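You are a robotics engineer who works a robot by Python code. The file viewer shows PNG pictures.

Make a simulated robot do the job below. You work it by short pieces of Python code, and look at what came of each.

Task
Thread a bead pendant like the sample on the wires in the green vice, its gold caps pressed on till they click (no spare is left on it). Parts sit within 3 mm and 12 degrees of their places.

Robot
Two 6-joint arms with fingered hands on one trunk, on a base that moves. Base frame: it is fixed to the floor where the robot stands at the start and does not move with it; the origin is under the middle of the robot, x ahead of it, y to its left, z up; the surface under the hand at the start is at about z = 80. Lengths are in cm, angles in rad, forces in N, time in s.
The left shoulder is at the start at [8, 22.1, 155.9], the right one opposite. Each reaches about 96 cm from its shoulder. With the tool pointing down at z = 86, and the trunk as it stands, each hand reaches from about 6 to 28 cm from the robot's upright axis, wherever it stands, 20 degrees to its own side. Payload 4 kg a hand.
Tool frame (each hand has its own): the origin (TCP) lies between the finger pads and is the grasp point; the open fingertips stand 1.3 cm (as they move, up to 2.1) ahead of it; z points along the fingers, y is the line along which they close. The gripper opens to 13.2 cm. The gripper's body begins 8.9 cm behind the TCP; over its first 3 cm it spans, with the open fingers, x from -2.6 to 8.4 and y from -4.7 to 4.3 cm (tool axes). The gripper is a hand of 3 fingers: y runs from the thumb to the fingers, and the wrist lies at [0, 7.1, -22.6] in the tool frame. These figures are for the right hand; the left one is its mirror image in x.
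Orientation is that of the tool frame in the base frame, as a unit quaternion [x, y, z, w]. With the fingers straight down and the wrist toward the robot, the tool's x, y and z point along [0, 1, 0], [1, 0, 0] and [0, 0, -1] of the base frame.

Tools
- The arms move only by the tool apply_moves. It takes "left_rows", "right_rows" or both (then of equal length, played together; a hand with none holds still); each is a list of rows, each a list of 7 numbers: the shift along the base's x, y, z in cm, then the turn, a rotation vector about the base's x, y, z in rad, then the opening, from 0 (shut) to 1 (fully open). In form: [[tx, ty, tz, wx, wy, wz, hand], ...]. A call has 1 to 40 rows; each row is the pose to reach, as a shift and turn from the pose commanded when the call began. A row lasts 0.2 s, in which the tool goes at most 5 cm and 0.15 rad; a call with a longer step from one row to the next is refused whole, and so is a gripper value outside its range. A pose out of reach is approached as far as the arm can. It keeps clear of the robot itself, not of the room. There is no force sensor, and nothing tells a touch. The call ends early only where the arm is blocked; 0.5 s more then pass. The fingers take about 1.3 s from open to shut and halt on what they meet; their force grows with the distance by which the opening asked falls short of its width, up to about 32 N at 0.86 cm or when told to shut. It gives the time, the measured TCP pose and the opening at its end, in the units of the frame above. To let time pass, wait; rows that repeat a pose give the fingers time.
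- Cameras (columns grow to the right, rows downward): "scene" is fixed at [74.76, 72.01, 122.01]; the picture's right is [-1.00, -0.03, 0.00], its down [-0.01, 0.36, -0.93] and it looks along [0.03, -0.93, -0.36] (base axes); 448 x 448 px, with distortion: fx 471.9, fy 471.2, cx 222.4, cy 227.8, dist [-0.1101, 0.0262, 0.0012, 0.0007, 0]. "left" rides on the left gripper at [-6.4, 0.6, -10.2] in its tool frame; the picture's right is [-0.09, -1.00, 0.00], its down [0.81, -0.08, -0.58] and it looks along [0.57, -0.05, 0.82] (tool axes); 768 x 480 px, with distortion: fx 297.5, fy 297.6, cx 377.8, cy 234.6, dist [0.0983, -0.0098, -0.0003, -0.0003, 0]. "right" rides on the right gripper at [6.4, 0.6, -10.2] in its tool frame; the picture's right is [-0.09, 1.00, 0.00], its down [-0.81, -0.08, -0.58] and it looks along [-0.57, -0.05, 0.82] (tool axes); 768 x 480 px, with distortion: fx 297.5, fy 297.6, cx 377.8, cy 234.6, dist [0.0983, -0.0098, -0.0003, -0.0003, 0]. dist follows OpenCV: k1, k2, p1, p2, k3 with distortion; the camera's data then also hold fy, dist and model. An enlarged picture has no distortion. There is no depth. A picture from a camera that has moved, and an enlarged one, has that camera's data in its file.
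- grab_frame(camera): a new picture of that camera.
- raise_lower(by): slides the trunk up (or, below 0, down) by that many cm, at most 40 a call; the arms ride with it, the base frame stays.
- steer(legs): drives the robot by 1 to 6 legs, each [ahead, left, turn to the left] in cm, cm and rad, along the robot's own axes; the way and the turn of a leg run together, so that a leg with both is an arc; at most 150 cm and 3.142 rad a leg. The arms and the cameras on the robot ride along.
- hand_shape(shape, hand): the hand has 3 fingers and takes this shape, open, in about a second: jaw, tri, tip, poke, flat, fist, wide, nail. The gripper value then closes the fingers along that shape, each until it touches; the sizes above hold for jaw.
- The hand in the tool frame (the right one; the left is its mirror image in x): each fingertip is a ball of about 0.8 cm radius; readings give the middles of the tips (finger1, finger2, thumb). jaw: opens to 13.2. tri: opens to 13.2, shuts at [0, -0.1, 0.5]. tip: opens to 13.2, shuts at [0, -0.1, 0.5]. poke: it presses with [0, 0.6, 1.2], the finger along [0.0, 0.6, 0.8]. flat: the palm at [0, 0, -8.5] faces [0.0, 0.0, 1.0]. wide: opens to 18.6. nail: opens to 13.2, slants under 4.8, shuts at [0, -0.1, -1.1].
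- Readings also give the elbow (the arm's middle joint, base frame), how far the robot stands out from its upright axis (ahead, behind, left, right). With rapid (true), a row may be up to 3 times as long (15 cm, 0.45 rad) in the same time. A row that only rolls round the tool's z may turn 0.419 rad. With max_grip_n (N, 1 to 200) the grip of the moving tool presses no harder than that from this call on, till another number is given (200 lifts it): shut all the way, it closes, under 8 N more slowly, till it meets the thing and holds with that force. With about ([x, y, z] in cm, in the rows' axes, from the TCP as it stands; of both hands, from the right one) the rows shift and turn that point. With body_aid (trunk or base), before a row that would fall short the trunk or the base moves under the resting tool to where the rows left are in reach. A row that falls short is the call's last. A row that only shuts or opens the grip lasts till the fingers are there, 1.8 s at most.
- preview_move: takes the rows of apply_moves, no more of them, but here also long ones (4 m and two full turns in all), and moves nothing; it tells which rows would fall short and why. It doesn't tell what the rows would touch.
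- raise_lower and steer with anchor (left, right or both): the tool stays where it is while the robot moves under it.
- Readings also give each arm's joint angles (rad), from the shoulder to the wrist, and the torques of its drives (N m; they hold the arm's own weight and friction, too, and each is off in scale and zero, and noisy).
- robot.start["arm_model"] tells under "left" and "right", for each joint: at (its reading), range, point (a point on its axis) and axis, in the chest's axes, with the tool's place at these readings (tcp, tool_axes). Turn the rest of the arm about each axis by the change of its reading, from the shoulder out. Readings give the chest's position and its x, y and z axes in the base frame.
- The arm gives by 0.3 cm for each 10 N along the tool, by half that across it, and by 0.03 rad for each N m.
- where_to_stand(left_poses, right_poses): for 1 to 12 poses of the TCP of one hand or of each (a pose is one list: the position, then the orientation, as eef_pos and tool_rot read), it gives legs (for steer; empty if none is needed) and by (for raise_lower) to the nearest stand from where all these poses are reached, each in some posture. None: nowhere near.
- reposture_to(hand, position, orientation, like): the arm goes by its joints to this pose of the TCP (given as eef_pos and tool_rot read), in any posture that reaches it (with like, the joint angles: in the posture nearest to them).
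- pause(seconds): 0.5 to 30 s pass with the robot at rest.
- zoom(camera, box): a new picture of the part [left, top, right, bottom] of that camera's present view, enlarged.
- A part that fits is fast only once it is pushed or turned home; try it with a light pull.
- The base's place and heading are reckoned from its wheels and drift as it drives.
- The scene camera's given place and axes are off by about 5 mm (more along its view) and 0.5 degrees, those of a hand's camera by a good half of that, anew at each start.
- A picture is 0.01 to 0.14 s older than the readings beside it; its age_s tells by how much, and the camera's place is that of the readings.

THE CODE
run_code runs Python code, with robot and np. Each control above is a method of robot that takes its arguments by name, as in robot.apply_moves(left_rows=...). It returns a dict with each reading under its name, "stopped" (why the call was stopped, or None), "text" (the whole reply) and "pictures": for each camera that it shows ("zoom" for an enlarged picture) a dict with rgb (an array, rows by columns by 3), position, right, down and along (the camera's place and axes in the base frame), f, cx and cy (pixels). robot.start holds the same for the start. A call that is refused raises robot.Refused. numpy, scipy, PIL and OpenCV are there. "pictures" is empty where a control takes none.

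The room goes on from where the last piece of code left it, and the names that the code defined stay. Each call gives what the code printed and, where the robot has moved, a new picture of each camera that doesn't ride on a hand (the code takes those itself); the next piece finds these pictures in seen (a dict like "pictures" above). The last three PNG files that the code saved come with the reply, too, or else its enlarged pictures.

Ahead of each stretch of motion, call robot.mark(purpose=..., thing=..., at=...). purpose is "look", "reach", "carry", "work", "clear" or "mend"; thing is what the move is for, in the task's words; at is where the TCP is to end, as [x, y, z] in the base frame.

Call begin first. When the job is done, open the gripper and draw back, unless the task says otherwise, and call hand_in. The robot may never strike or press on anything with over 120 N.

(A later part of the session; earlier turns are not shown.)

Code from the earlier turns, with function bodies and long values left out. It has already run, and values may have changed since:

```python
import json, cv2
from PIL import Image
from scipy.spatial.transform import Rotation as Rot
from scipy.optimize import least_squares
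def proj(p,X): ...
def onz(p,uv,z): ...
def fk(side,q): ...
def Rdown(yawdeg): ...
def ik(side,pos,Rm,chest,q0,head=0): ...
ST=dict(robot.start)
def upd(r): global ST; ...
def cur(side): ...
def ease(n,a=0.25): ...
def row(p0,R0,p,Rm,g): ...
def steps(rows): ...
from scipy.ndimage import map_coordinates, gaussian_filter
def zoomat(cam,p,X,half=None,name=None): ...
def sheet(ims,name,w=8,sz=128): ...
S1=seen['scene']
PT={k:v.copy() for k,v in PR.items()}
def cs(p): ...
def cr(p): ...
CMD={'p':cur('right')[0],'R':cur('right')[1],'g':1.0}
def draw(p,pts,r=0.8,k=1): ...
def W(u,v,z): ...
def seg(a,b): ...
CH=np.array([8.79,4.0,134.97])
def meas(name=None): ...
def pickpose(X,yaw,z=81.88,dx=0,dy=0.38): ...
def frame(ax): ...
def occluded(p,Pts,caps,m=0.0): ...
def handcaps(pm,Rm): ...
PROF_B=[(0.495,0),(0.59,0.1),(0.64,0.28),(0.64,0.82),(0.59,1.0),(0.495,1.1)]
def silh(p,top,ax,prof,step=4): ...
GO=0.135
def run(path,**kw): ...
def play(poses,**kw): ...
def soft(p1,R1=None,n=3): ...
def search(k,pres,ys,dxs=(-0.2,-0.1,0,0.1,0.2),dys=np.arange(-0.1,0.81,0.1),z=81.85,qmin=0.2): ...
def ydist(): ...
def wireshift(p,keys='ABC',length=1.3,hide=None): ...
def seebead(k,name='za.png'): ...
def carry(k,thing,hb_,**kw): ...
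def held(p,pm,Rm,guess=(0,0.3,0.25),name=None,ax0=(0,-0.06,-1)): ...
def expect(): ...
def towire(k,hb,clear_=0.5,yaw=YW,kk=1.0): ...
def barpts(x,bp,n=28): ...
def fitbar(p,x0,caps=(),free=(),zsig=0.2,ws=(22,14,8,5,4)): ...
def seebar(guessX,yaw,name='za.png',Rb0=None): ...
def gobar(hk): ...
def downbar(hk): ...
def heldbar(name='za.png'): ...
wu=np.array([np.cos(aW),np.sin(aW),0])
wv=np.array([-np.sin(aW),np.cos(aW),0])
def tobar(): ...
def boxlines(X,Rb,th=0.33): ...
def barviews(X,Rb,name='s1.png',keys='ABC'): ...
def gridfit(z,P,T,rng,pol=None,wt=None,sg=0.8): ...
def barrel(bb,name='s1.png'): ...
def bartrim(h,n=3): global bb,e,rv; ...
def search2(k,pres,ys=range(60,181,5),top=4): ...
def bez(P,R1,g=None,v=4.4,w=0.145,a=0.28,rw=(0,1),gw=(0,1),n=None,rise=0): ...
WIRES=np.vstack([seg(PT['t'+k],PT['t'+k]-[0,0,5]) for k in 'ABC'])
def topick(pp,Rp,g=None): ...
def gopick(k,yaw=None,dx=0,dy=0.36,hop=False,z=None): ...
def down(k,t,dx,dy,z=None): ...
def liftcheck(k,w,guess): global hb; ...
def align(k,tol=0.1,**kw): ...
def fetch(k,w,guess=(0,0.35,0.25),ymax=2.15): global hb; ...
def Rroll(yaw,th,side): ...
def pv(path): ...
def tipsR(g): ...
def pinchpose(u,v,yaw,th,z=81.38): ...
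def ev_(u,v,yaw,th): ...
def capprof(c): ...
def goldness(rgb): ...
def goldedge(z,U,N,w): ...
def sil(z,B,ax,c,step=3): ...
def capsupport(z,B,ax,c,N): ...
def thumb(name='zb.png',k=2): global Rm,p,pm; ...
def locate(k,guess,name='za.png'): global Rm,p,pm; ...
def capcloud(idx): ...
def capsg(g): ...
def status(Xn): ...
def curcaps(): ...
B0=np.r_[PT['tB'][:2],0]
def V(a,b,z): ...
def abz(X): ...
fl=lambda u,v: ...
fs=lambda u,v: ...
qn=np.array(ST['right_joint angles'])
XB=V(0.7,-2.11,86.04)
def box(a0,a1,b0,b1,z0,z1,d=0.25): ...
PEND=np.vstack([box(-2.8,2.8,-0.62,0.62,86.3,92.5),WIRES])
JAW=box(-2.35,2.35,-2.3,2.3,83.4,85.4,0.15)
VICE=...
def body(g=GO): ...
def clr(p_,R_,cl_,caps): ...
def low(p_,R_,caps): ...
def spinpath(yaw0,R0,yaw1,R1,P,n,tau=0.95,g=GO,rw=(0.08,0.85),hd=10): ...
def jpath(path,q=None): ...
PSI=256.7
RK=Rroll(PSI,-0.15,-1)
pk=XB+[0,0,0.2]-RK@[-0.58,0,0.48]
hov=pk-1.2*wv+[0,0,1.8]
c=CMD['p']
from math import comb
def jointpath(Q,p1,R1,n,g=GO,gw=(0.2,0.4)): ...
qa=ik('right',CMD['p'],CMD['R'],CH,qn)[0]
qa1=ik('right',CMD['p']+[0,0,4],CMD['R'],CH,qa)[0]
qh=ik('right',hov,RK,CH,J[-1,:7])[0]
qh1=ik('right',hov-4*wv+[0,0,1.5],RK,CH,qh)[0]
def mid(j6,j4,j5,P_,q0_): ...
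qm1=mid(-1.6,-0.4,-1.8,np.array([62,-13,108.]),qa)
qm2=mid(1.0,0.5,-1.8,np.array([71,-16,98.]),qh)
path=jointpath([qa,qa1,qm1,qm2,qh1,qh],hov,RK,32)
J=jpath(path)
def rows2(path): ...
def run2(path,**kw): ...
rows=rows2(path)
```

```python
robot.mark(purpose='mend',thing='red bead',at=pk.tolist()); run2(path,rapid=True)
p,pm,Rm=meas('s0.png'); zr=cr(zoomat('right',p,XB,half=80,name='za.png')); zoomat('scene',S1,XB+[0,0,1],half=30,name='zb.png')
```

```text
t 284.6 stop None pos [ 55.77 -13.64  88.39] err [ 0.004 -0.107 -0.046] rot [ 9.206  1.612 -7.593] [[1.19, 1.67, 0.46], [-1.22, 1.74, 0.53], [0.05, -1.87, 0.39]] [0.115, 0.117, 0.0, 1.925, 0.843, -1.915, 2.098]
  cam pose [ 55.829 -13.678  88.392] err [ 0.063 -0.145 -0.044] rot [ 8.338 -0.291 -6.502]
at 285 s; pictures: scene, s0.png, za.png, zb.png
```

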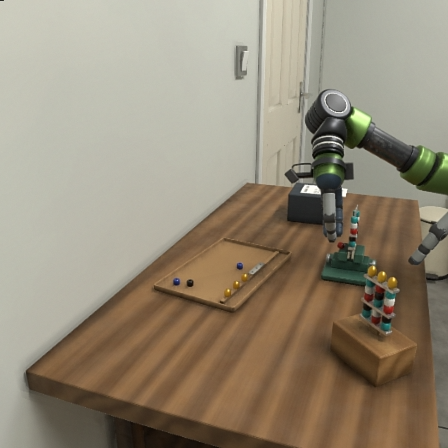

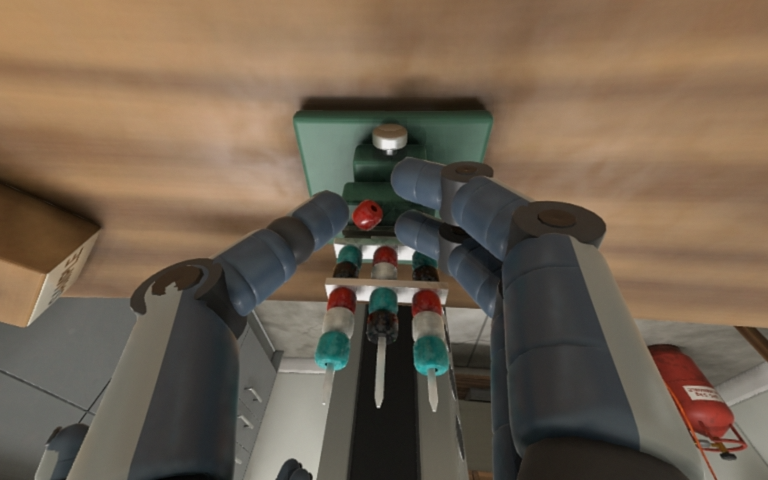

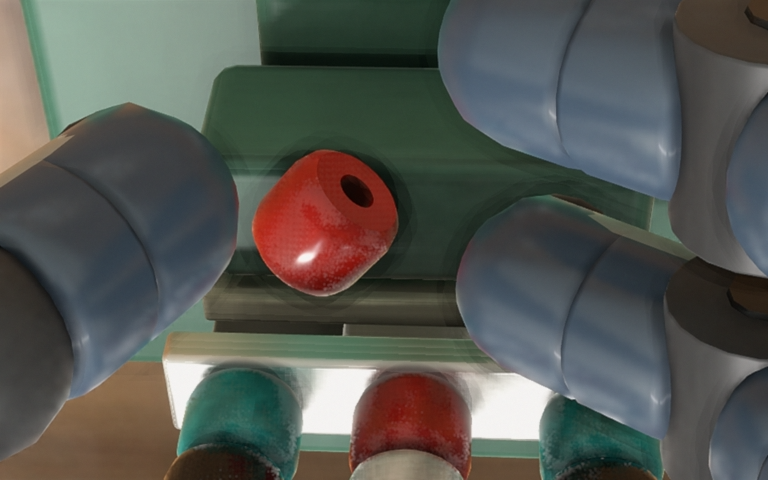

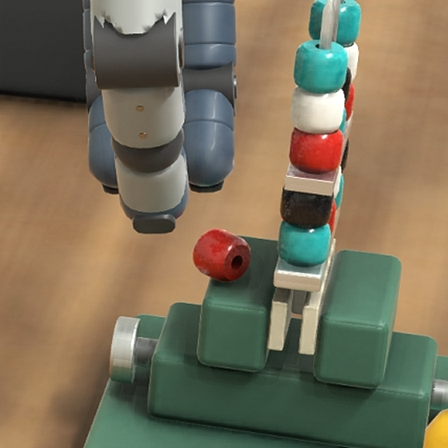

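```python
def redness(rgb):
    I=gaussian_filter(rgb.astype(np.float32),(0.8,0.8,0)); return (I[...,0]-I[...,1])/(I[...,0]+I[...,1]+25)
def rededge(z,U,N,w):
    G=redness(z['rgb']); s=np.arange(-w,w+.01,0.25); X=U[:,None,:]+s[None,:,None]*N[:,None,:]
    Vv=map_coordinates(G,[X[...,1],X[...,0]],order=1,mode='nearest'); D=Vv[:,:-8]-Vv[:,8:]; s=s[4:-4]; j=(D*np.exp(-.5*(s/w)**2)).argmax(1); return s[j],D[np.arange(len(j)),j]
TT=np.linspace(0,2*np.pi,48,endpoint=False)
def beadpts(C,ax):
    a,b,ax=frame(np.array(ax,float)); cir=np.cos(TT)[:,None]*a+np.sin(TT)[:,None]*b; return np.vstack([C+r_*cir+(0.55-h)*ax for r_,h in PROF_B])
def hole(z,C,ax,w):
    ax=ax*np.sign((z['position']-C)@ax); a,b,ax=frame(ax); cir=np.cos(TT)[:,None]*a+np.sin(TT)[:,None]*b; tan=-np.sin(TT)[:,None]*a+np.cos(TT)[:,None]*b
    c=C+0.55*ax; return proj(z,c)+gridfit(z,c+0.205*cir,tan,w,pol=c)
def fitfree(views,C,ax,caps=(),name='s1.png',usehole=None,sig=1.0):
    C=np.array(C,float); ax=np.array(ax,float); C0=C.copy(); usehole=usehole or [True]*len(views)
    for w in (22,12,7,4):
        obs=[]
        for z,uh in zip(views,usehole):
            k=z['f']/np.linalg.norm(C-z['position'])/110; U,N,X=silh(z,C+0.55*ax,ax,PROF_B,3); N*=np.sign(((U-U.mean(0))*N).sum(1))[:,None]; s,g=rededge(z,U,N,max(3,w*k))
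            obs.append((z,U+s[:,None]*N,N,np.clip((g-0.05)/0.1,0,1)*~occluded(z,X,caps,0.06),hole(z,C,ax,int(max(6,w*k))) if uh and w<20 else None,k))
        a,b,_=frame(ax)
        def f(x):
            A=ax+x[3]*a+x[4]*b; A/=np.linalg.norm(A); Cc=C+x[:3]; r=[(Cc-C0)/sig,x[3:]/0.5]
            for z,T,N,wt,h,k in obs:
                r.append(wt*((proj(z,beadpts(Cc,A))@N.T).max(0)-(T*N).sum(1))/k/2)
                if h is not None: r.append(3*(proj(z,Cc+0.55*A*np.sign((z['position']-Cc)@A))-h)/k)
            return np.concatenate(r)
        x=least_squares(f,np.zeros(5),loss='soft_l1').x; C=C+x[:3]; ax=ax+x[3]*a+x[4]*b; ax/=np.linalg.norm(ax)
    ims=[]
    for z,T,N,wt,h,k in obs:
        U=silh(z,C+0.55*ax,ax,PROF_B,3)[0]; hh=int(150*k); c=U.mean(0).astype(int); K=400/(2*hh)
        im=cv2.resize(cv2.copyMakeBorder(z['rgb'],hh,hh,hh,hh,cv2.BORDER_CONSTANT)[c[1]:c[1]+2*hh,c[0]:c[0]+2*hh],(400,400),interpolation=cv2.INTER_CUBIC)
        for q in (np.vstack([U,proj(z,C+0.55*ax*np.sign((z['position']-C)@ax))])-c+hh+.5)*K-.5: cv2.circle(im,(int(q[0]*8),int(q[1]*8)),8,(0,255,255),-1,cv2.LINE_AA,3)
        ims.append(im)
    sheet(ims,name,w=len(ims),sz=400); return C,ax
zs=cs(zoomat('scene',S1,XB,half=25)); zs['cy']+=1
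C1,ax1=fitfree([zr,zs],XB,0.59*wu+0.81*wv); print(abz(C1),[ax1@wu,ax1@wv,ax1[2]],np.degrees(np.arctan2(ax1@wv,ax1@wu)))
I=zr['rgb'].copy()
for P_ in [np.array([V(a_,-0.6,z_) for a_ in np.linspace(-2.79,2.79,40) for z_ in (86.32,86.66)]),np.array([V(a_,b_,85.4) for a_ in np.linspace(-2.4,2.4,40) for b_ in (-2.3,-0.68)]),np.array([V(a_,b_,85.4) for a_ in (-2.4,2.4) for b_ in np.linspace(-2.3,-0.68,12)])]:
    for q in proj(zr,P_): cv2.circle(I,(int(q[0]),int(q[1])),1,(0,0,255),-1)
Image.fromarray(I).save('za.png')
```

```text
[ 1.04 -2.11 86.14] [np.float64(0.577645888488286), np.float64(0.8154695995101912), np.float64(0.036531627218983356)] 54.687776505369364
at 285 s; pictures: s1.png, za.png
```

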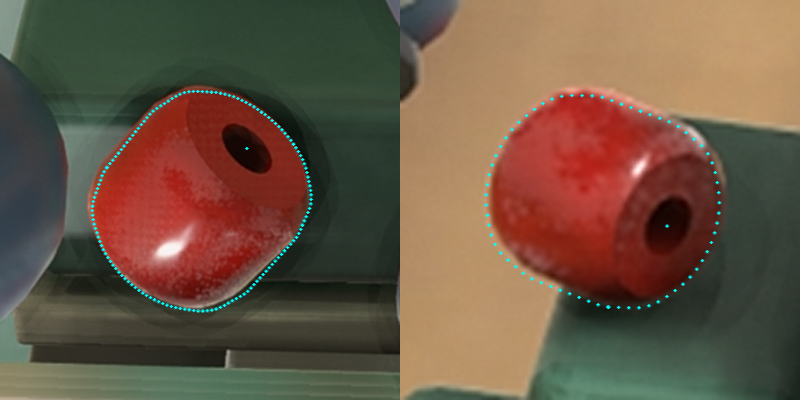

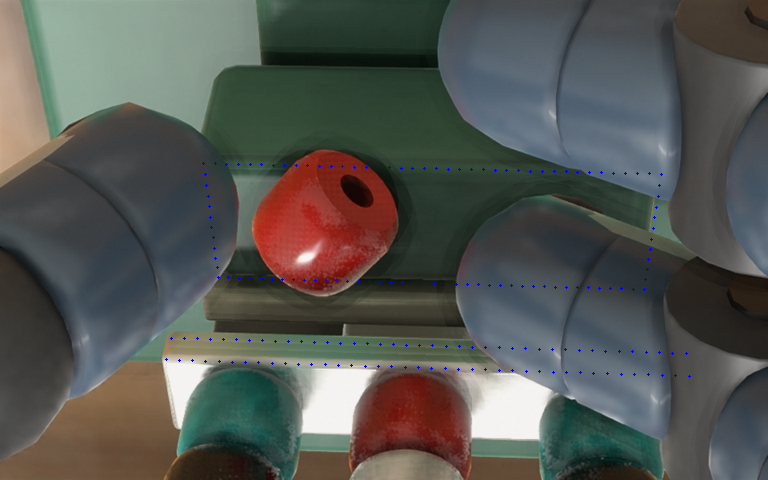

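```python
def seefree(C,ax,scene=True):
    global p,pm,Rm
    p,pm,Rm=meas(); zr=cr(zoomat('right',p,C,half=64,name='za.png')); vs=[zr]
    Cn,an=fitfree(vs,C,ax,handcaps(pm,Rm),sig=0.3); d_=Cn-zr['position']; Cz=zr['position']+d_*(C[2]-zr['position'][2])/d_[2]
    print('  centre in tool: by size',Rm.T@(Cn-pm),'by height',Rm.T@(Cz-pm),'axis',Rm.T@an,'map shift',Cz-C)
    f=np.array(ST['right_fingertips']); pmap=pm+(C-Cz); print('  tips',[abz(pmap+Rm@t) for t in f])
    if scene: zz=cs(zoomat('scene',S1,C+[0,0,0.5],half=25)); zz['cy']+=1; Image.fromarray(draw(zz,[pmap+Rm@t for t in f],0.82,2)[148:748,148:748]).save('zb.png')
    return pmap
XB=C1; want=XB+[0,0,0.14]-Rm@[-0.58,-0.08,0.47]; tg=CMD['p']+(want-pm)+[0,0,0.6]-0.12*wv; c=CMD['p']
path=bez([c+(tg-c)*[0.8,0.8,0.35],tg],CMD['R'],n=6); print([round(clr(a,b,beadpts(XB,ax1),body()[:7:3]),2) for a,b,_ in path],[round(clr(a,b,PEND,body()),2) for a,b,_ in path])
run(path); pmap=seefree(XB,ax1); want=XB+[0,0,0.14]-Rm@[-0.58,-0.08,0.47]; print('to go',[(want-pmap)@x for x in (wu,wv,[0,0,1])])
```

```text
[np.float64(1.16), np.float64(0.88), np.float64(0.63), np.float64(0.47), np.float64(0.41), np.float64(0.4)] [np.float64(1.22), np.float64(0.82), np.float64(0.49), np.float64(0.3), np.float64(0.25), np.float64(0.24)]
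t 286.1 stop None pos [ 54.63 -12.79  87.37] err [-0.132  0.022  0.063] rot [ 6.995 -0.137 -7.545] gap 1.75 [[1.19, 1.67, 0.46], [-1.22, 1.74, 0.53], [0.05, -1.87, 0.39]]
  cam pose [ 54.643 -12.864  87.323] err [-0.119 -0.052  0.016] rot [ 6.511  0.549 -3.875]
  centre in tool: by size [-0.457  0.005  1.166] by height [-0.514 -0.003  1.265] axis [-0.725 -0.667  0.175] map shift [-0.118  0.043  0.   ]
  tips [array([-0.52, -4.04, 86.59]), array([-0.8 , -1.66, 86.85]), array([ 2.89, -2.65, 87.06])]
to go [np.float64(-0.02536480083455591), np.float64(0.04265840212377433), np.float64(-0.6596598611762658)]
at 286 s; pictures: scene, za.png, s1.png, zb.png
```

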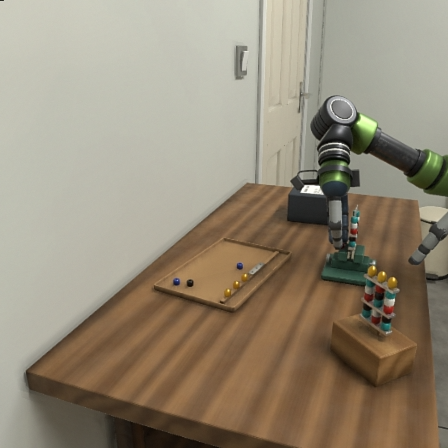

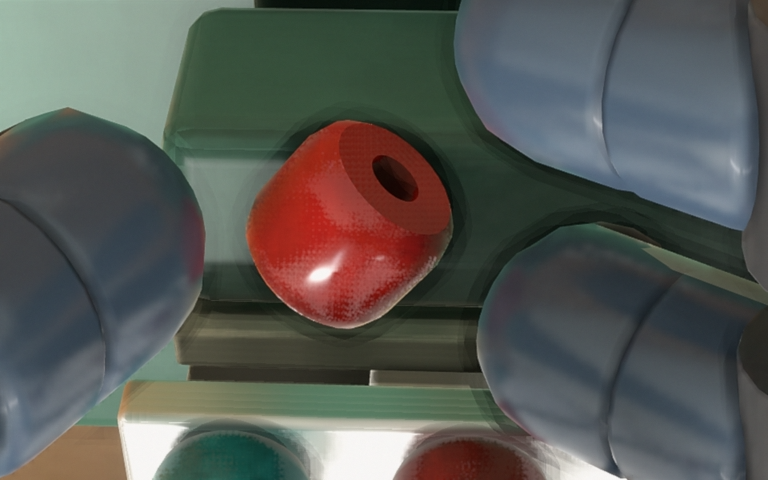

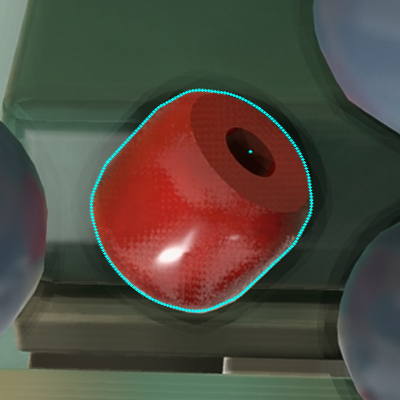

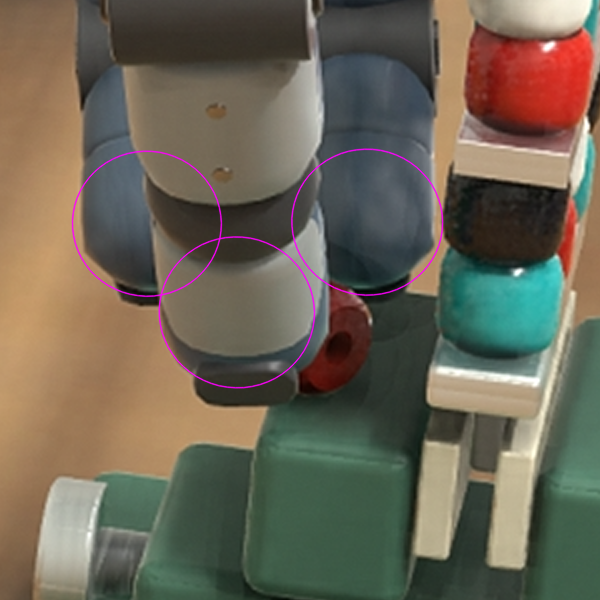

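```python
play(soft(CMD['p']+0.06*wv-0.02*wu+[0,0,-0.68],n=4)); pmap=seefree(XB,ax1); want=XB+[0,0,0.14]-Rm@[-0.58,-0.08,0.47]; print('to go',[(want-pmap)@x for x in (wu,wv,[0,0,1])])
PINT=np.array([-0.6,0,0.47]); RS=Rroll(PSI+12,1.12,-1); SP=np.array([55.5,-27.5,80.9]); print('end tilt',np.degrees(np.arccos(abs((RS@Rm.T@ax1)[2]))))
def carrypath():
    c0=CMD['p'].copy(); R0=CMD['R']; c=c0+R0@PINT; CMD['p']=c
    pa=bez([c+[0,0,1.6]-0.5*wv,c+[0,0,2.2]-4.5*wv-2*wu,SP+[3.5,5,7],SP+[0,0,4],SP+[0,0,1.5],SP+[0,0,0.35]],RS,g=0.0,rw=(0.26,0.95),n=20); CMD['p']=c0
    return [(a-b@PINT,b,g) for a,b,g in pa]
path=carrypath(); pv(path); bd=body(0.07)
print(np.round([clr(a,b,PEND,bd) for a,b,_ in path],1),np.round([clr(a,b,VICE,bd) for a,b,_ in path],1),np.round([low(a,b,bd).min() for a,b,_ in path],1),np.round(jpath(path)[:,5],2))
```

```text
t 287.1 stop None pos [ 54.5  -12.87  86.73] err [-0.199 -0.057  0.103] rot [ 5.143  0.015 -5.438] gap 1.77 [[1.19, 1.67, 0.46], [-1.24, 1.67, 0.5], [0.05, -1.87, 0.39]]
  cam pose [ 54.558 -12.915  86.828] err [-0.141 -0.102  0.201] rot [ 4.584 -0.746 -4.878]
  centre in tool: by size [-0.44  -0.1    0.669] by height [-0.5   -0.109  0.768] axis [-0.735 -0.657  0.169] map shift [-0.104  0.042  0.   ]
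  tips [array([-0.6 , -3.96, 86.1 ]), array([-0.81, -1.55, 86.39]), array([ 2.82, -2.57, 86.56])]
to go [np.float64(0.05275635122782023), np.float64(-0.03520841855468927), np.float64(-0.16322599208677957)]
end tilt 24.205509654404345
20 [1.569 0.155] right hand would fall short: row 13, 14, 15, 16, 17, 18, 19, 20 (row 13: the arm would meet the robot's body; short by 0.4 cm and 0.035 rad; the last pose is in reach with the trunk moved by 10.0 cm; with body_aid the robot looks for a place from which the rows are in reach)
right fingertips at the 
[0.2 0.6 1.5 2.6 3.6 4.4 4.1 3.  1.9 1.2 1.2 1.9 2.7 2.5 2.4 2.5 2.5 2.5 2.5 2.5] [0.2 0.6 1.2 1.9 2.8 3.8 4.5 4.9 4.6 4.  3.8 3.7 2.9 2.4 2.1 1.9 1.9 1.8 1.8 1.8] [85.3 85.7 86.1 86.4 86.5 86.6 86.3 85.9 85.4 84.7 84.  83.3 82.6 81.9 81.4 80.9 80.6 80.5 80.4 80.4] [-1.88 -1.89 -1.91 -1.93 -1.94 -1.9  -1.83 -1.74 -1.61 -1.46 -1.3  -1.15 -1.03 -0.93 -0.86 -0.85 -0.84 -0.84 -0.84 -0.84]
at 287 s; pictures: scene, za.png, s1.png, zb.png
```

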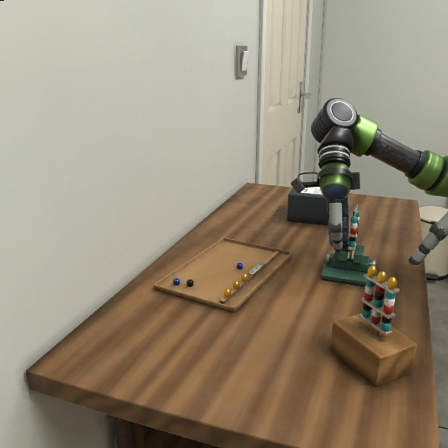

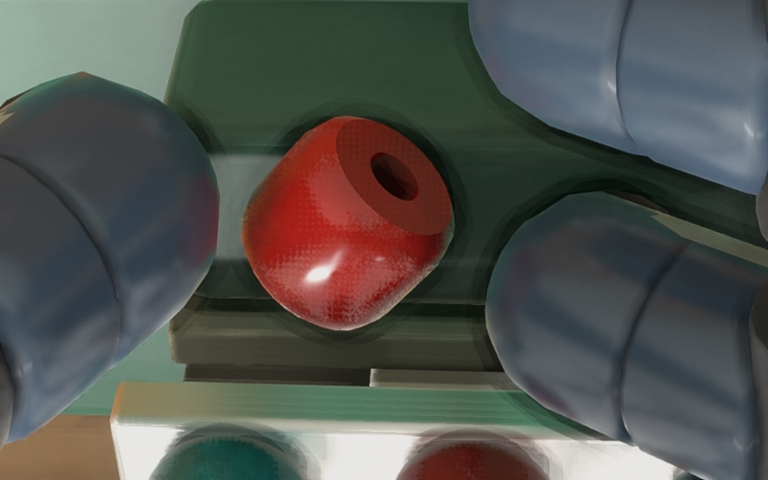

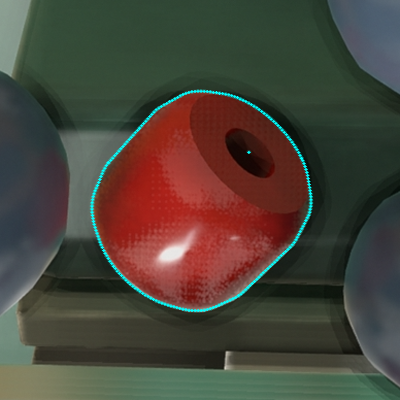

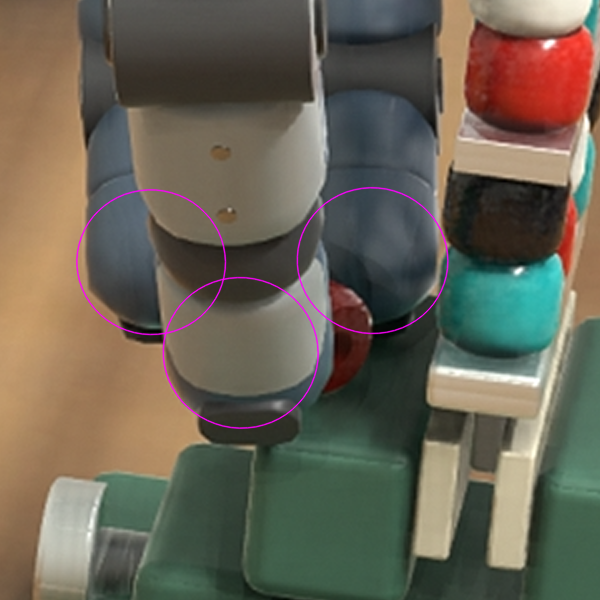

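```python
TRAY=np.vstack([seg(W(-26.5,1.85,81.3),W(1.25,1.85,81.3)),seg(W(-26.5,1.85,81.3),W(-26.5,-14,81.3))]); print(W(-26.5,1.85,81.3))
for sp in [(58,-28),(59,-32),(57,-25),(62,-31),(60,-24.5)]:
  for dy in (-12,0,12,30,50):
    RS=Rroll(PSI+dy,1.1,-1); SP=np.r_[sp,80.9]; path=carrypath(); t=robot.preview_move(right_rows=rows2(path))['text']
    print(sp,dy,'OK' if t.startswith('every') else t[28:110],round(min(clr(a,b,PEND,bd) for a,b,_ in path[4:]),1),round(min(clr(a,b,np.vstack([VICE,TRAY]),bd) for a,b,_ in path[4:]),1),np.round(jpath(path[::3]+path[-1:])[-1,[0,1,3,4,5,6]],2))
```

```text
[ 62.137 -21.124  81.3  ]
(58, -28) -12 OK -1.6 -0.2 [-0.03 -0.35  1.92 -0.13 -0.64  1.74]
(58, -28) 0 OK -0.1 1.2 [ 0.13 -0.4   1.96  0.35 -0.67  1.13]
(58, -28) 12  row 16, 17, 18, 19, 20 (row 16: the arm would meet the robot's body; short by 0.7 1.3 1.8 [ 0.31 -0.4   1.96  0.7  -0.87  0.65]
(58, -28) 30 OK 2.8 2.9 [ 0.54 -0.33  1.91  0.9  -1.28  0.24]
(58, -28) 50 OK 3.7 3.1 [ 0.68 -0.18  1.78  0.94 -1.69 -0.04]
(59, -32) -12 OK 2.0 2.8 [ 0.13 -0.32  1.9   0.07 -0.65  1.48]
(59, -32) 0 OK 3.2 3.8 [ 0.29 -0.35  1.92  0.51 -0.75  0.93]
(59, -32) 12 OK 4.3 3.8 [ 0.45 -0.33  1.91  0.77 -0.98  0.53]
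(59, -32) 30 OK 4.8 3.8 [ 0.64 -0.25  1.84  0.92 -1.37  0.19]
(59, -32) 50 OK 4.8 3.8 [ 0.75 -0.09  1.69  0.93 -1.75 -0.08]
(57, -25) -12 OK -4.0 -2.0 [-0.15 -0.37  1.94 -0.3  -0.66  1.95]
(57, -25) 0 OK -2.3 -0.8 [ 0.   -0.43  1.98  0.19 -0.62  1.33]
(57, -25) 12 OK -1.0 -0.4 [ 0.19 -0.45  1.99  0.63 -0.78  0.76]
(57, -25) 30 OK 1.0 0.5 [ 0.46 -0.39  1.95  0.89 -1.2   0.28]
(57, -25) 50 OK 2.0 2.2 [ 0.62 -0.25  1.84  0.94 -1.64 -0.01]
(62, -31) -12 OK 0.7 2.0 [ 0.08 -0.24  1.84  0.01 -0.66  1.56]
(62, -31) 0 OK 2.9 2.8 [ 0.22 -0.28  1.87  0.44 -0.73  1.02]
(62, -31) 12 OK 4.0 4.1 [ 0.37 -0.27  1.86  0.72 -0.93  0.62]
(62, -31) 30 OK 5.1 4.1 [ 0.56 -0.2   1.8   0.9  -1.31  0.24]
(62, -31) 50 OK 5.1 4.1 [ 0.68 -0.05  1.65  0.94 -1.69 -0.04]
(60, -24.5) -12 OK -4.5 -2.1 [-0.16 -0.29  1.88 -0.29 -0.68  1.94]
(60, -24.5) 0 OK -3.3 -1.8 [-0.02 -0.35  1.92  0.16 -0.65  1.38]
(60, -24.5) 12 OK -1.7 -0.1 [ 0.15 -0.37  1.94  0.58 -0.78  0.83]
(60, -24.5) 30 OK 0.5 0.3 [ 0.39 -0.32  1.9   0.87 -1.16  0.34]
(60, -24.5) 50 OK 2.5 1.1 [ 0.55 -0.19  1.79  0.94 -1.59  0.04]
at 287 s; pictures: scene
```

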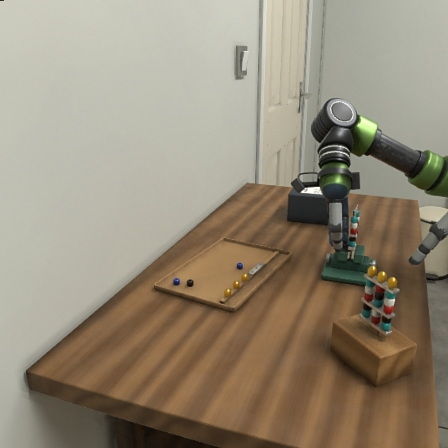

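```python
F2=np.array([-1.24,1.67,0.5]); axt=np.array([0.91,0.42,0.0]); R1=CMD['R']@Rot.from_rotvec(-0.06*axt).as_matrix(); p1=CMD['p']+CMD['R']@F2-R1@F2
print('thumb dz',(p1+R1@[0.05,-1.87,0.39]-CMD['p']-CMD['R']@[0.05,-1.87,0.39])[2])
play(soft(p1,R1,n=2)+[(p1,R1,0.0)],max_grip_n=1.2); pmap=seefree(XB,ax1); print(ydist())
```

```text
thumb dz -0.22331875424633385
t 288.8 stop None pos [ 54.71 -12.91  86.79] err [ 0.009 -0.13   0.285] rot [ 9.772 -3.868 -6.517] gap 0.65 [[1.21, 0.71, 0.52], [-1.21, 1.12, 0.5], [-0.07, -1.48, 0.5]]
  cam pose [ 54.622 -13.082  86.7  ] err [-0.078 -0.302  0.195] rot [ 3.107 -2.92  -7.195]
  centre in tool: by size [-0.567 -0.232  0.614] by height [-0.597 -0.236  0.662] axis [-0.691 -0.705  0.163] map shift [-0.112 -0.021  0.   ]
  tips [array([ 0.25, -3.99, 85.99]), array([-0.37, -1.65, 86.38]), array([ 2.32, -2.55, 86.24])]
2.395
at 289 s; pictures: scene, za.png, s1.png, zb.png
```

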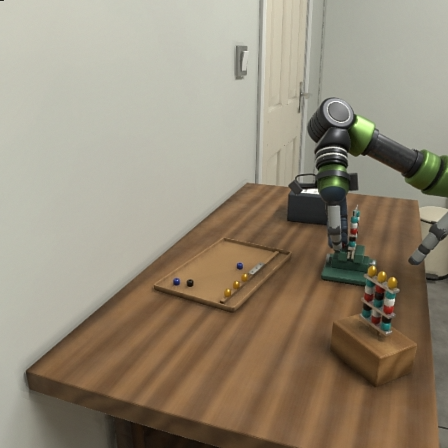

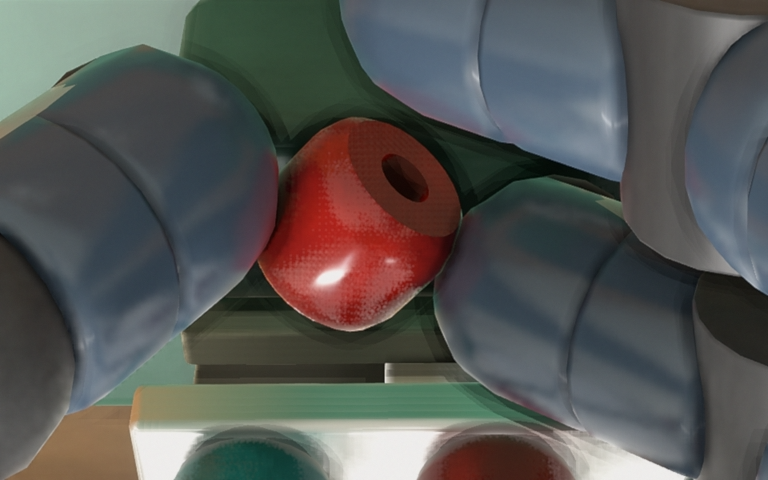

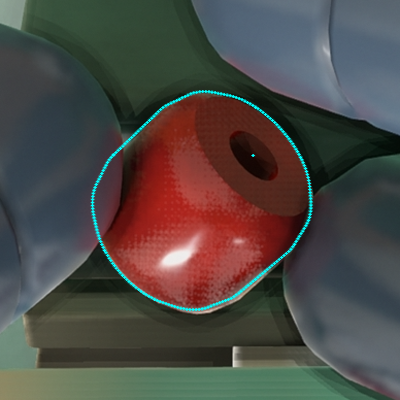

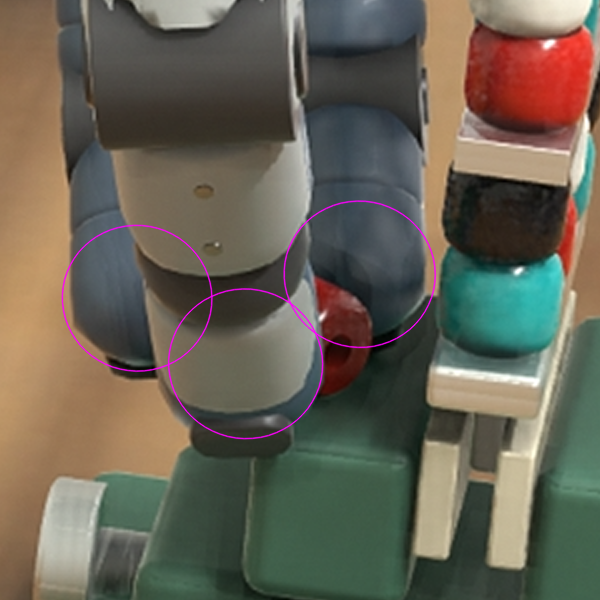

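```python
c=CMD['p'].copy(); play([(c+[0,0,h],CMD['R'],0) for h in (0.12,0.24,0.34,0.42)]); pmap=seefree(XB,ax1); f=np.array(ST['right_fingertips']); print(np.linalg.norm(f[1]-f[2]))
```

```text
t 290.2 stop None pos [ 54.57 -13.03  87.02] err [-0.131 -0.25   0.095] rot [ 9.612 -3.84  -8.497] gap 0.66 [[1.16, 0.82, 0.51], [-1.21, 1.12, 0.5], [-0.06, -1.35, 0.35]]
  cam pose [ 54.541 -13.045  87.004] err [-0.16  -0.264  0.079] rot [ 5.452 -3.233 -9.363]
  centre in tool: by size [ 0.918 -0.08  -1.344] by height [-0.429 -0.327  0.944] axis [-0.488 -0.815 -0.312] map shift [-0.053  0.083  0.   ]
  tips [array([ 0.02, -3.84, 86.3 ]), array([-0.47, -1.53, 86.68]), array([ 2.09, -2.49, 86.69])]
2.7287176475406905
at 290 s; pictures: scene, za.png, s1.png, zb.png
```

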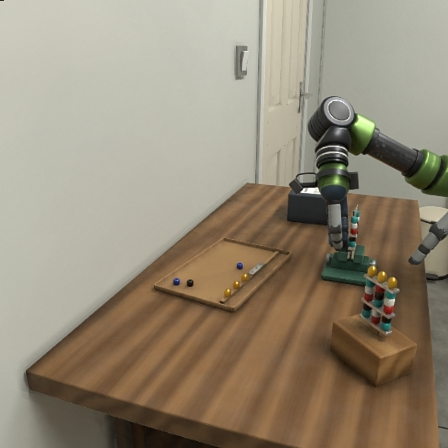

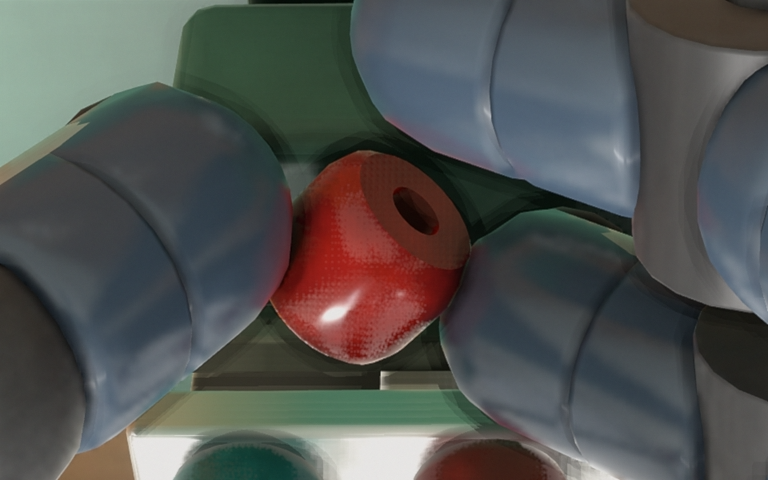

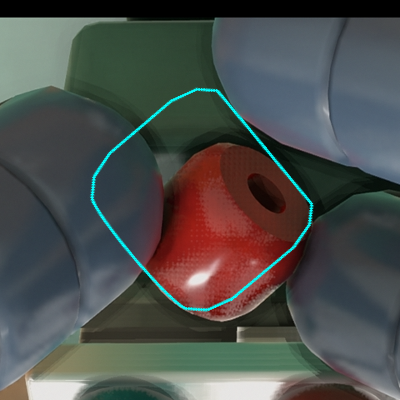

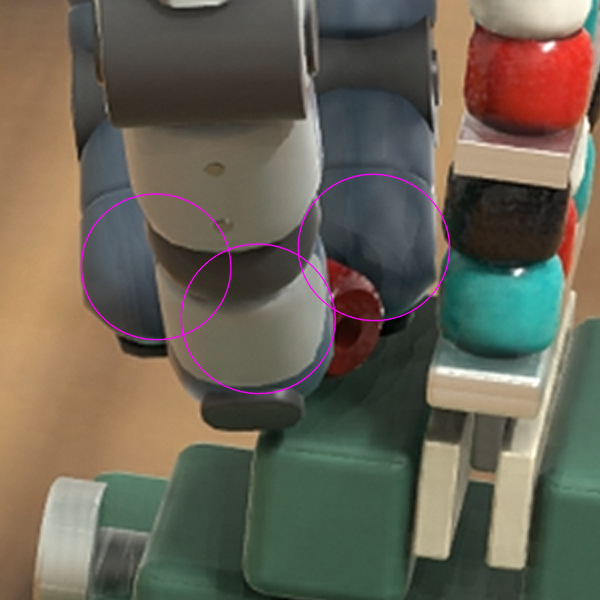

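```python
PINT=np.array([-0.6,-0.2,0.5]); RS=Rroll(PSI+18,1.12,-1); SP=np.array([60,-30,80.9])
c0=CMD['p'].copy(); c=c0+CMD['R']@PINT; CMD['p']=c
pa=bez([c+[0,0,0.8]-1.5*wv,c+[0,0,1.2]-5*wv-2.5*wu,SP+[1.5,5,6],SP+[0,0,3.5],SP+[0,0,1.5],SP+[0,0,0.3]],RS,g=0.0,rw=(0.2,0.97),n=20); CMD['p']=c0
path=[(a-b@PINT,b,g) for a,b,g in pa]; rows=rows2(path); print(steps(rows))
cl1=min(clr(a,b,PEND,bd) for a,b,_ in path[3:]); cl2=min(clr(a,b,np.vstack([VICE,TRAY]),bd) for a,b,_ in path[3:]); print(cl1,cl2,low(*path[-1][:2],bd).min()); assert cl1>1.2 and cl2>1.2
robot.mark(purpose='mend',thing='red bead',at=path[-1][0].tolist()); run2(path,rapid=steps(rows)[1]>=0.15)
p,pm,Rm=meas(); zoomat('right',p,pm+Rm@PINT,half=70,name='za.png'); zoomat('scene',S1,SP,half=25,name='zb.png'); f=np.array(ST['right_fingertips']); print(np.linalg.norm(f[1]-f[2]),[pm+Rm@t for t in f])
```

```text
(np.float64(1.7327002127545261), np.float64(0.1413664528511765))
2.896491806210417 2.2651800801701008 80.41544175588076
t 294.5 stop None pos [ 59.81 -29.97  82.03] err [-0.05  -0.099  0.047] rot [ 6.739  0.045 -2.557] [[1.16, 0.82, 0.51], [-1.21, 1.12, 0.5], [-0.06, -1.35, 0.35]] [0.452, -0.326, 0.0, 1.902, 0.834, -1.038, 0.431]
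  cam pose [ 59.886 -30.096  82.115] err [ 0.027 -0.225  0.131] rot [ 5.079 -0.066 -1.079]
2.7287176475406905 [array([ 60.8  , -30.71 ,  83.147]), array([ 59.523, -31.585,  81.327]), array([ 60.343, -28.984,  81.406])]
at 294 s; pictures: scene, za.png, zb.png
```

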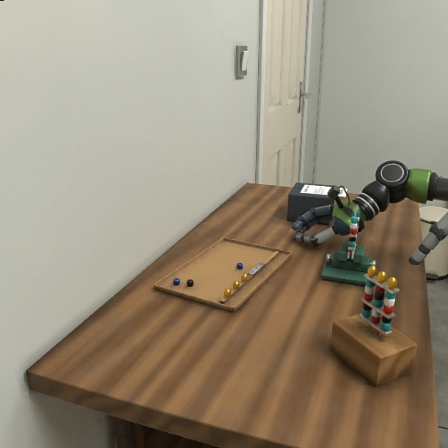

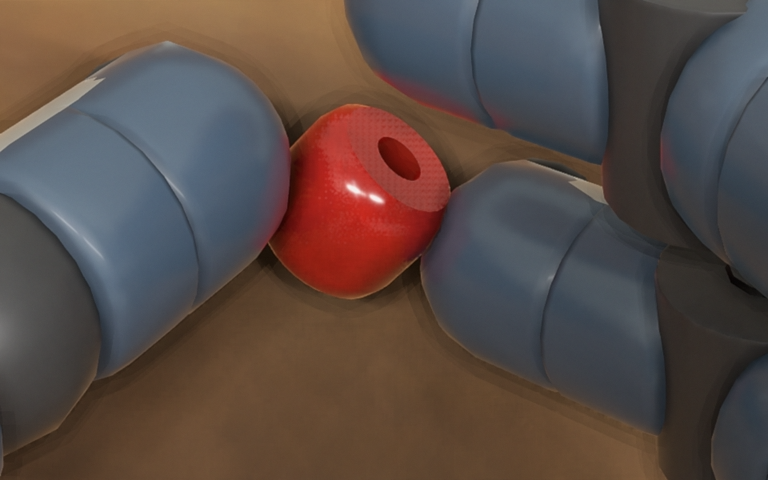

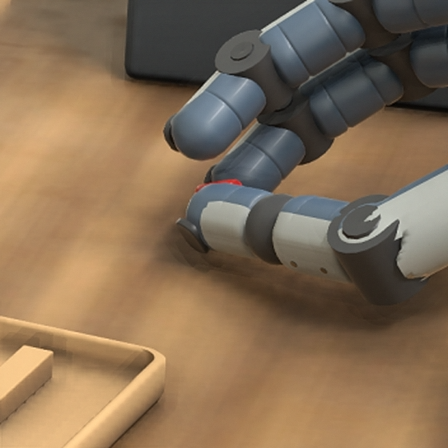

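```python
zr=cr(zoomat('right',p,pm+Rm@PINT,half=64)); Cn,an=fitfree([zr],pm+Rm@[-0.58,-0.2,0.65],Rm@[-0.69,-0.70,0.16],handcaps(pm,Rm),sig=0.2); tilt=np.degrees(np.arccos(abs(an[2]))); print(Cn,an,tilt,Rm.T@(Cn-pm))
if tilt<34:
    c=CMD['p']; play(soft(c-[0,0,0.42],n=3)); robot.mark(purpose='clear',thing='red bead',at=CMD['p'].tolist()); play([(CMD['p'],CMD['R'],0.17),(CMD['p'],CMD['R'],0.17)])
    p,pm,Rm=meas(); zr=cr(zoomat('right',p,pm+Rm@PINT,half=70,name='za.png')); zoomat('scene',S1,SP,half=25,name='zb.png')
```

```text
[ 60.2   -30.325  81.224] [-0.162  0.416 -0.895] 26.486880836598097 [-0.624 -0.169  0.725]
t 295.5 stop None pos [ 59.78 -29.92  81.7 ] err [-0.08  -0.049  0.137] rot [ 6.739  0.045 -2.557] gap 0.69 [[1.16, 0.82, 0.51], [-1.21, 1.12, 0.5], [-0.06, -1.35, 0.35]]
t 297.1 stop None pos [ 59.88 -30.1   81.99] err [ 0.02  -0.229  0.427] rot [ 4.774 -4.391 -2.65 ] gap 2.54 [[1.26, 1.86, 0.49], [-1.13, 1.85, 0.5], [-0.04, -2.15, 0.37]]
  cam pose [ 59.901 -30.168  82.028] err [ 0.041 -0.297  0.465] rot [ 5.108 -6.36  -5.219]
at 297 s; pictures: scene, s1.png, za.png, zb.png
```

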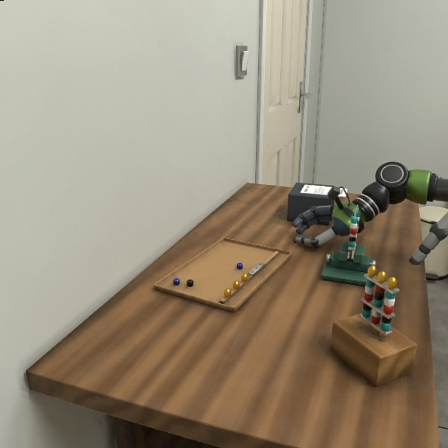

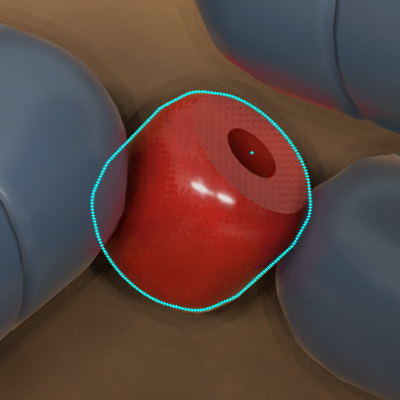

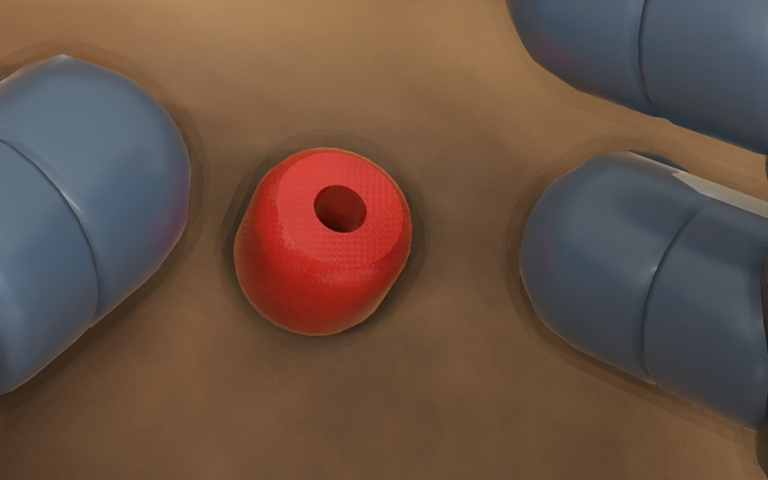

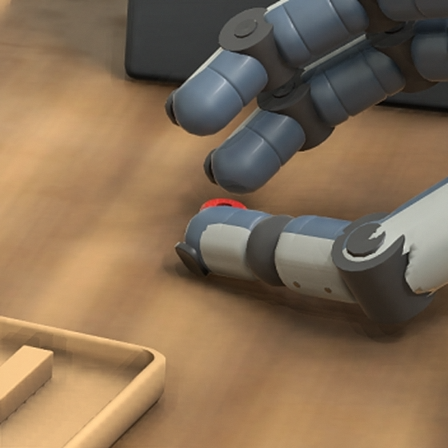

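```python
Cn,an=fitfree([zr],np.array([60.3,-30.0,80.55]) if False else onz(zr,(323,240),80.55),[0,0,1.],handcaps(pm,Rm),sig=0.2); print(Cn,an)
Xh=onz(zr,(340,208),81.1); print(Xh); PT['R4']=Xh.copy()
pp0,Rp=pickpose(Xh+[0,0.1,0],150,81.23,0,0.36); pp=pp0+[0,0,1.0]; c=CMD['p']
path=bez([c+[0,0,3.5],c+[0,0,6.5],pp+[0,0,4],pp+[0,0,2],pp],Rp,g=GO,rw=(0.17,0.92),gw=(0.3,0.4),n=30); J=jpath(path); print(np.round(J[::3][:,[0,1,3,4,5,6,7]],2)); pv(path)
bp_=beadpts(Xh-[0,0,0.55],[0,0,1.]); print(np.round([clr(a,b,bp_,body(g_)[:7:3]) for a,b,g_ in path],1),np.round([low(a,b,body(g_)).min() for a,b,g_ in path],1),min(clr(a,b,PEND,body(g_)) for a,b,g_ in path))
```

```text
[ 60.108 -30.222  80.693] [-0.015 -0.011  1.   ]
[ 60.18  -30.283  81.1  ]
[[ 0.45 -0.32  1.88  0.83 -1.02  0.42  0.  ]
 [ 0.45 -0.32  1.9   0.82 -1.04  0.44  0.  ]
 [ 0.37 -0.33  1.96  0.75 -0.94  0.74  0.  ]
 [ 0.21 -0.3   2.03  0.4  -0.79  1.59  0.  ]
 [ 0.14 -0.19  2.04  0.02 -0.88  2.37  0.  ]
 [ 0.15 -0.07  1.97 -0.16 -1.04  2.94  0.  ]
 [ 0.33 -0.01  1.91  0.03 -1.14  3.    5.56]
 [ 0.43  0.    1.87  0.16 -1.15  3.    9.03]
 [ 0.43  0.    1.86  0.16 -1.14  3.    8.99]
 [ 0.43 -0.    1.86  0.16 -1.13  3.    8.98]]
30 [0.471 0.172] right hand would fall short: row 17, 18, 19, 20, 21, 22, 23, 24, 25, 26, 27, 28, 29, 30 (row 17: joint 6 at its end (1 is at the shoulder); short by 0.3 cm and 0.052 rad; another posture of the arm reaches the last pose; with body_aid the robot looks for a place from which the rows are in reach)
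rig
[0.6 0.6 0.6 0.7 0.8 1.1 1.5 1.7 1.9 2.2 2.6 3.  2.9 2.4 2.1 1.8 1.5 1.4 1.3 1.2 1.  0.9 0.8 0.7 0.7 0.6 0.6 0.6 0.6 0.6] [79.8 79.9 80.1 80.4 80.8 81.3 82.  82.3 82.7 83.  83.4 83.8 83.8 83.4 83.  82.6 82.3 82.1 81.9 81.7 81.6 81.4 81.3 81.2 81.1 81.  80.9 80.9 80.9 80.9] 3.104638652387975
at 297 s; pictures: scene, s1.png
```

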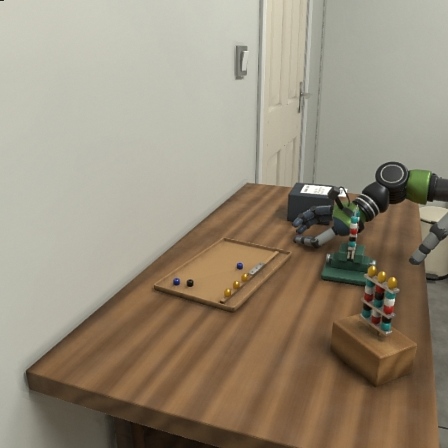

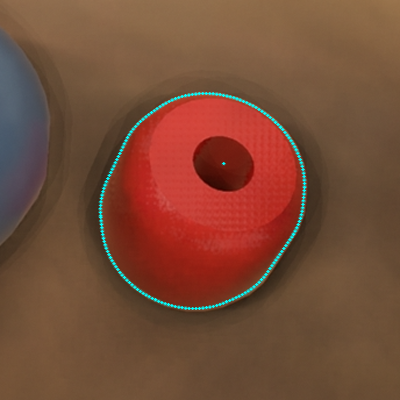

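```python
pp0,Rp=pickpose(Xh+[0,0.1,0],145,81.23,0,0.36); pp=pp0+[0,0,1.0]
qa=ik('right',CMD['p'],CMD['R'],CH,np.array(ST['right_joint angles']))[0]; qa1=ik('right',CMD['p']+[0,0,5],CMD['R'],CH,qa)[0]
qh=ik('right',pp,Rp,CH,np.array([0,0,0,2,-0.3,-1.3,-2.5]))[0]; qh1=ik('right',pp+[0,0,5],Rp,CH,qh)[0]; print(qa,qh)
qm1=mid(-1.0,0.1,-1.2,np.array([62,-29,91.]),qa)
path=jointpath([qa,qa1,qm1,qh1,qh],pp,Rp,26,gw=(0.3,0.4)); J=jpath(path); print(np.round(np.c_[J[::2][:,[0,1,3,4,5,6,7]],[x[0] for x in path[::2]]],2))
BOX=np.vstack([seg(np.array([61.1,-43.9,z_]),np.array([50.3,-41.4,z_])) for z_ in (82,84,86,88,89)])
print(np.round([clr(a,b,bp_,body(g_)[:7:3]) for a,b,g_ in path],1),np.round([low(a,b,body(g_)).min() for a,b,g_ in path],1),[min(clr(a,b,X_,body(g_)) for a,b,g_ in path) for X_ in (PEND,VICE,BOX)])
rows=rows2(path); print(steps(rows),robot.preview_move(right_rows=rows)['text'][:200])
```

```text
[ 0.446 -0.319  0.     1.877  0.833 -1.024  0.418] [ 0.212  0.047  0.     1.837 -0.268 -1.24  -2.741]
[[  0.45  -0.32   1.89   0.83  -1.03   0.42   0.    59.91 -29.88  81.97]
 [  0.45  -0.32   1.93   0.78  -1.06   0.38   0.    60.42 -30.07  83.94]
 [  0.44  -0.3    1.97   0.69  -1.09   0.21   0.    61.47 -30.16  86.45]
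 [  0.43  -0.28   2.     0.57  -1.13  -0.06   0.    62.91 -29.49  89.1 ]
 [  0.41  -0.24   2.01   0.45  -1.16  -0.38   0.    64.12 -27.92  90.76]
 [  0.39  -0.21   2.02   0.33  -1.19  -0.71   0.    64.75 -26.    91.1 ]
 [  0.37  -0.17   2.01   0.21  -1.22  -1.05   0.    64.72 -24.38  90.25]
 [  0.35  -0.13   2.     0.1   -1.24  -1.4    0.    64.07 -23.6   88.6 ]
 [  0.32  -0.08   1.99  -0.    -1.26  -1.75   0.    62.99 -23.98  86.7 ]
 [  0.28  -0.03   1.96  -0.1   -1.28  -2.11   0.    61.77 -25.54  85.1 ]
 [  0.25   0.01   1.92  -0.19  -1.29  -2.43   0.    60.87 -27.79  84.16]
 [  0.23   0.04   1.88  -0.24  -1.28  -2.64   0.    60.55 -29.54  83.61]
 [  0.21   0.05   1.85  -0.27  -1.25  -2.74   0.    60.5  -30.36  82.63]]
[0.6 0.9 1.5 2.4 3.4 4.4 5.3 6.  6.7 7.2 7.6 7.6 7.5 7.2 6.8 6.2 5.6 4.9 4.1 3.  2.2 1.8 1.6 1.2 0.8 0.6] [80.2 81.  82.  82.9 83.6 84.3 84.9 85.4 85.8 86.2 86.5 86.6 86.6 86.6 86.3 85.6 84.8 84.1 83.5 83.  82.6 82.4 82.2 81.9 81.3 80.9] [np.float64(3.7781979439955045), np.float64(3.6757604716088754), np.float64(5.670992307860011)]
(np.float64(1.5607384009644378), np.float64(0.21043010035163331)) every row is in reach
right fingertips at the last pose, as now bent (base frame): [[58.2, -30.4, 81.7], [59.6, -28.4, 81.7], [62.2, -31.8, 82.0]]
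at 297 s; pictures: scene
```

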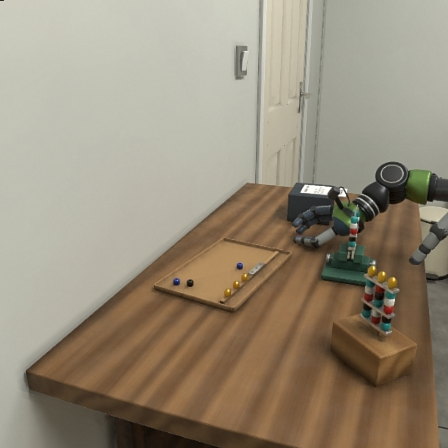

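```python
pp=pp0+[0,0,1.5]; qh=ik('right',pp,Rp,CH,qh)[0]; path=jointpath([qa,qa1,qm1,qh1,qh],pp,Rp,28,gw=(0.3,0.4))
robot.mark(purpose='reach',thing='red bead',at=pp0.tolist()); run2(path,rapid=True)
t,sc=seebead('R4'); zoomat('scene',S1,PT['R4'],half=25,name='zb.png')
```

```text
t 303.1 stop None pos [ 60.35 -30.48  82.66] err [-0.125 -0.091 -0.07 ] rot [-4.4   -4.546 -5.792] [[1.2, 1.7, 0.46], [-1.2, 1.69, 0.51], [-0.01, -1.8, 0.31]] [0.213, 0.04, 0.0, 1.866, -0.271, -1.253, -2.742]
  cam pose [ 60.385 -30.543  82.637] err [-0.09  -0.154 -0.093] rot [-2.317 -2.079 -4.336]
  bead in tool [-0.154  0.492  1.536] by size [-0.084  0.501  1.398] tilt [-0.737  0.714] score 0.53 vs map [-0.105  0.145  0.   ]
at 303 s; pictures: scene, za.png, zb.png
```

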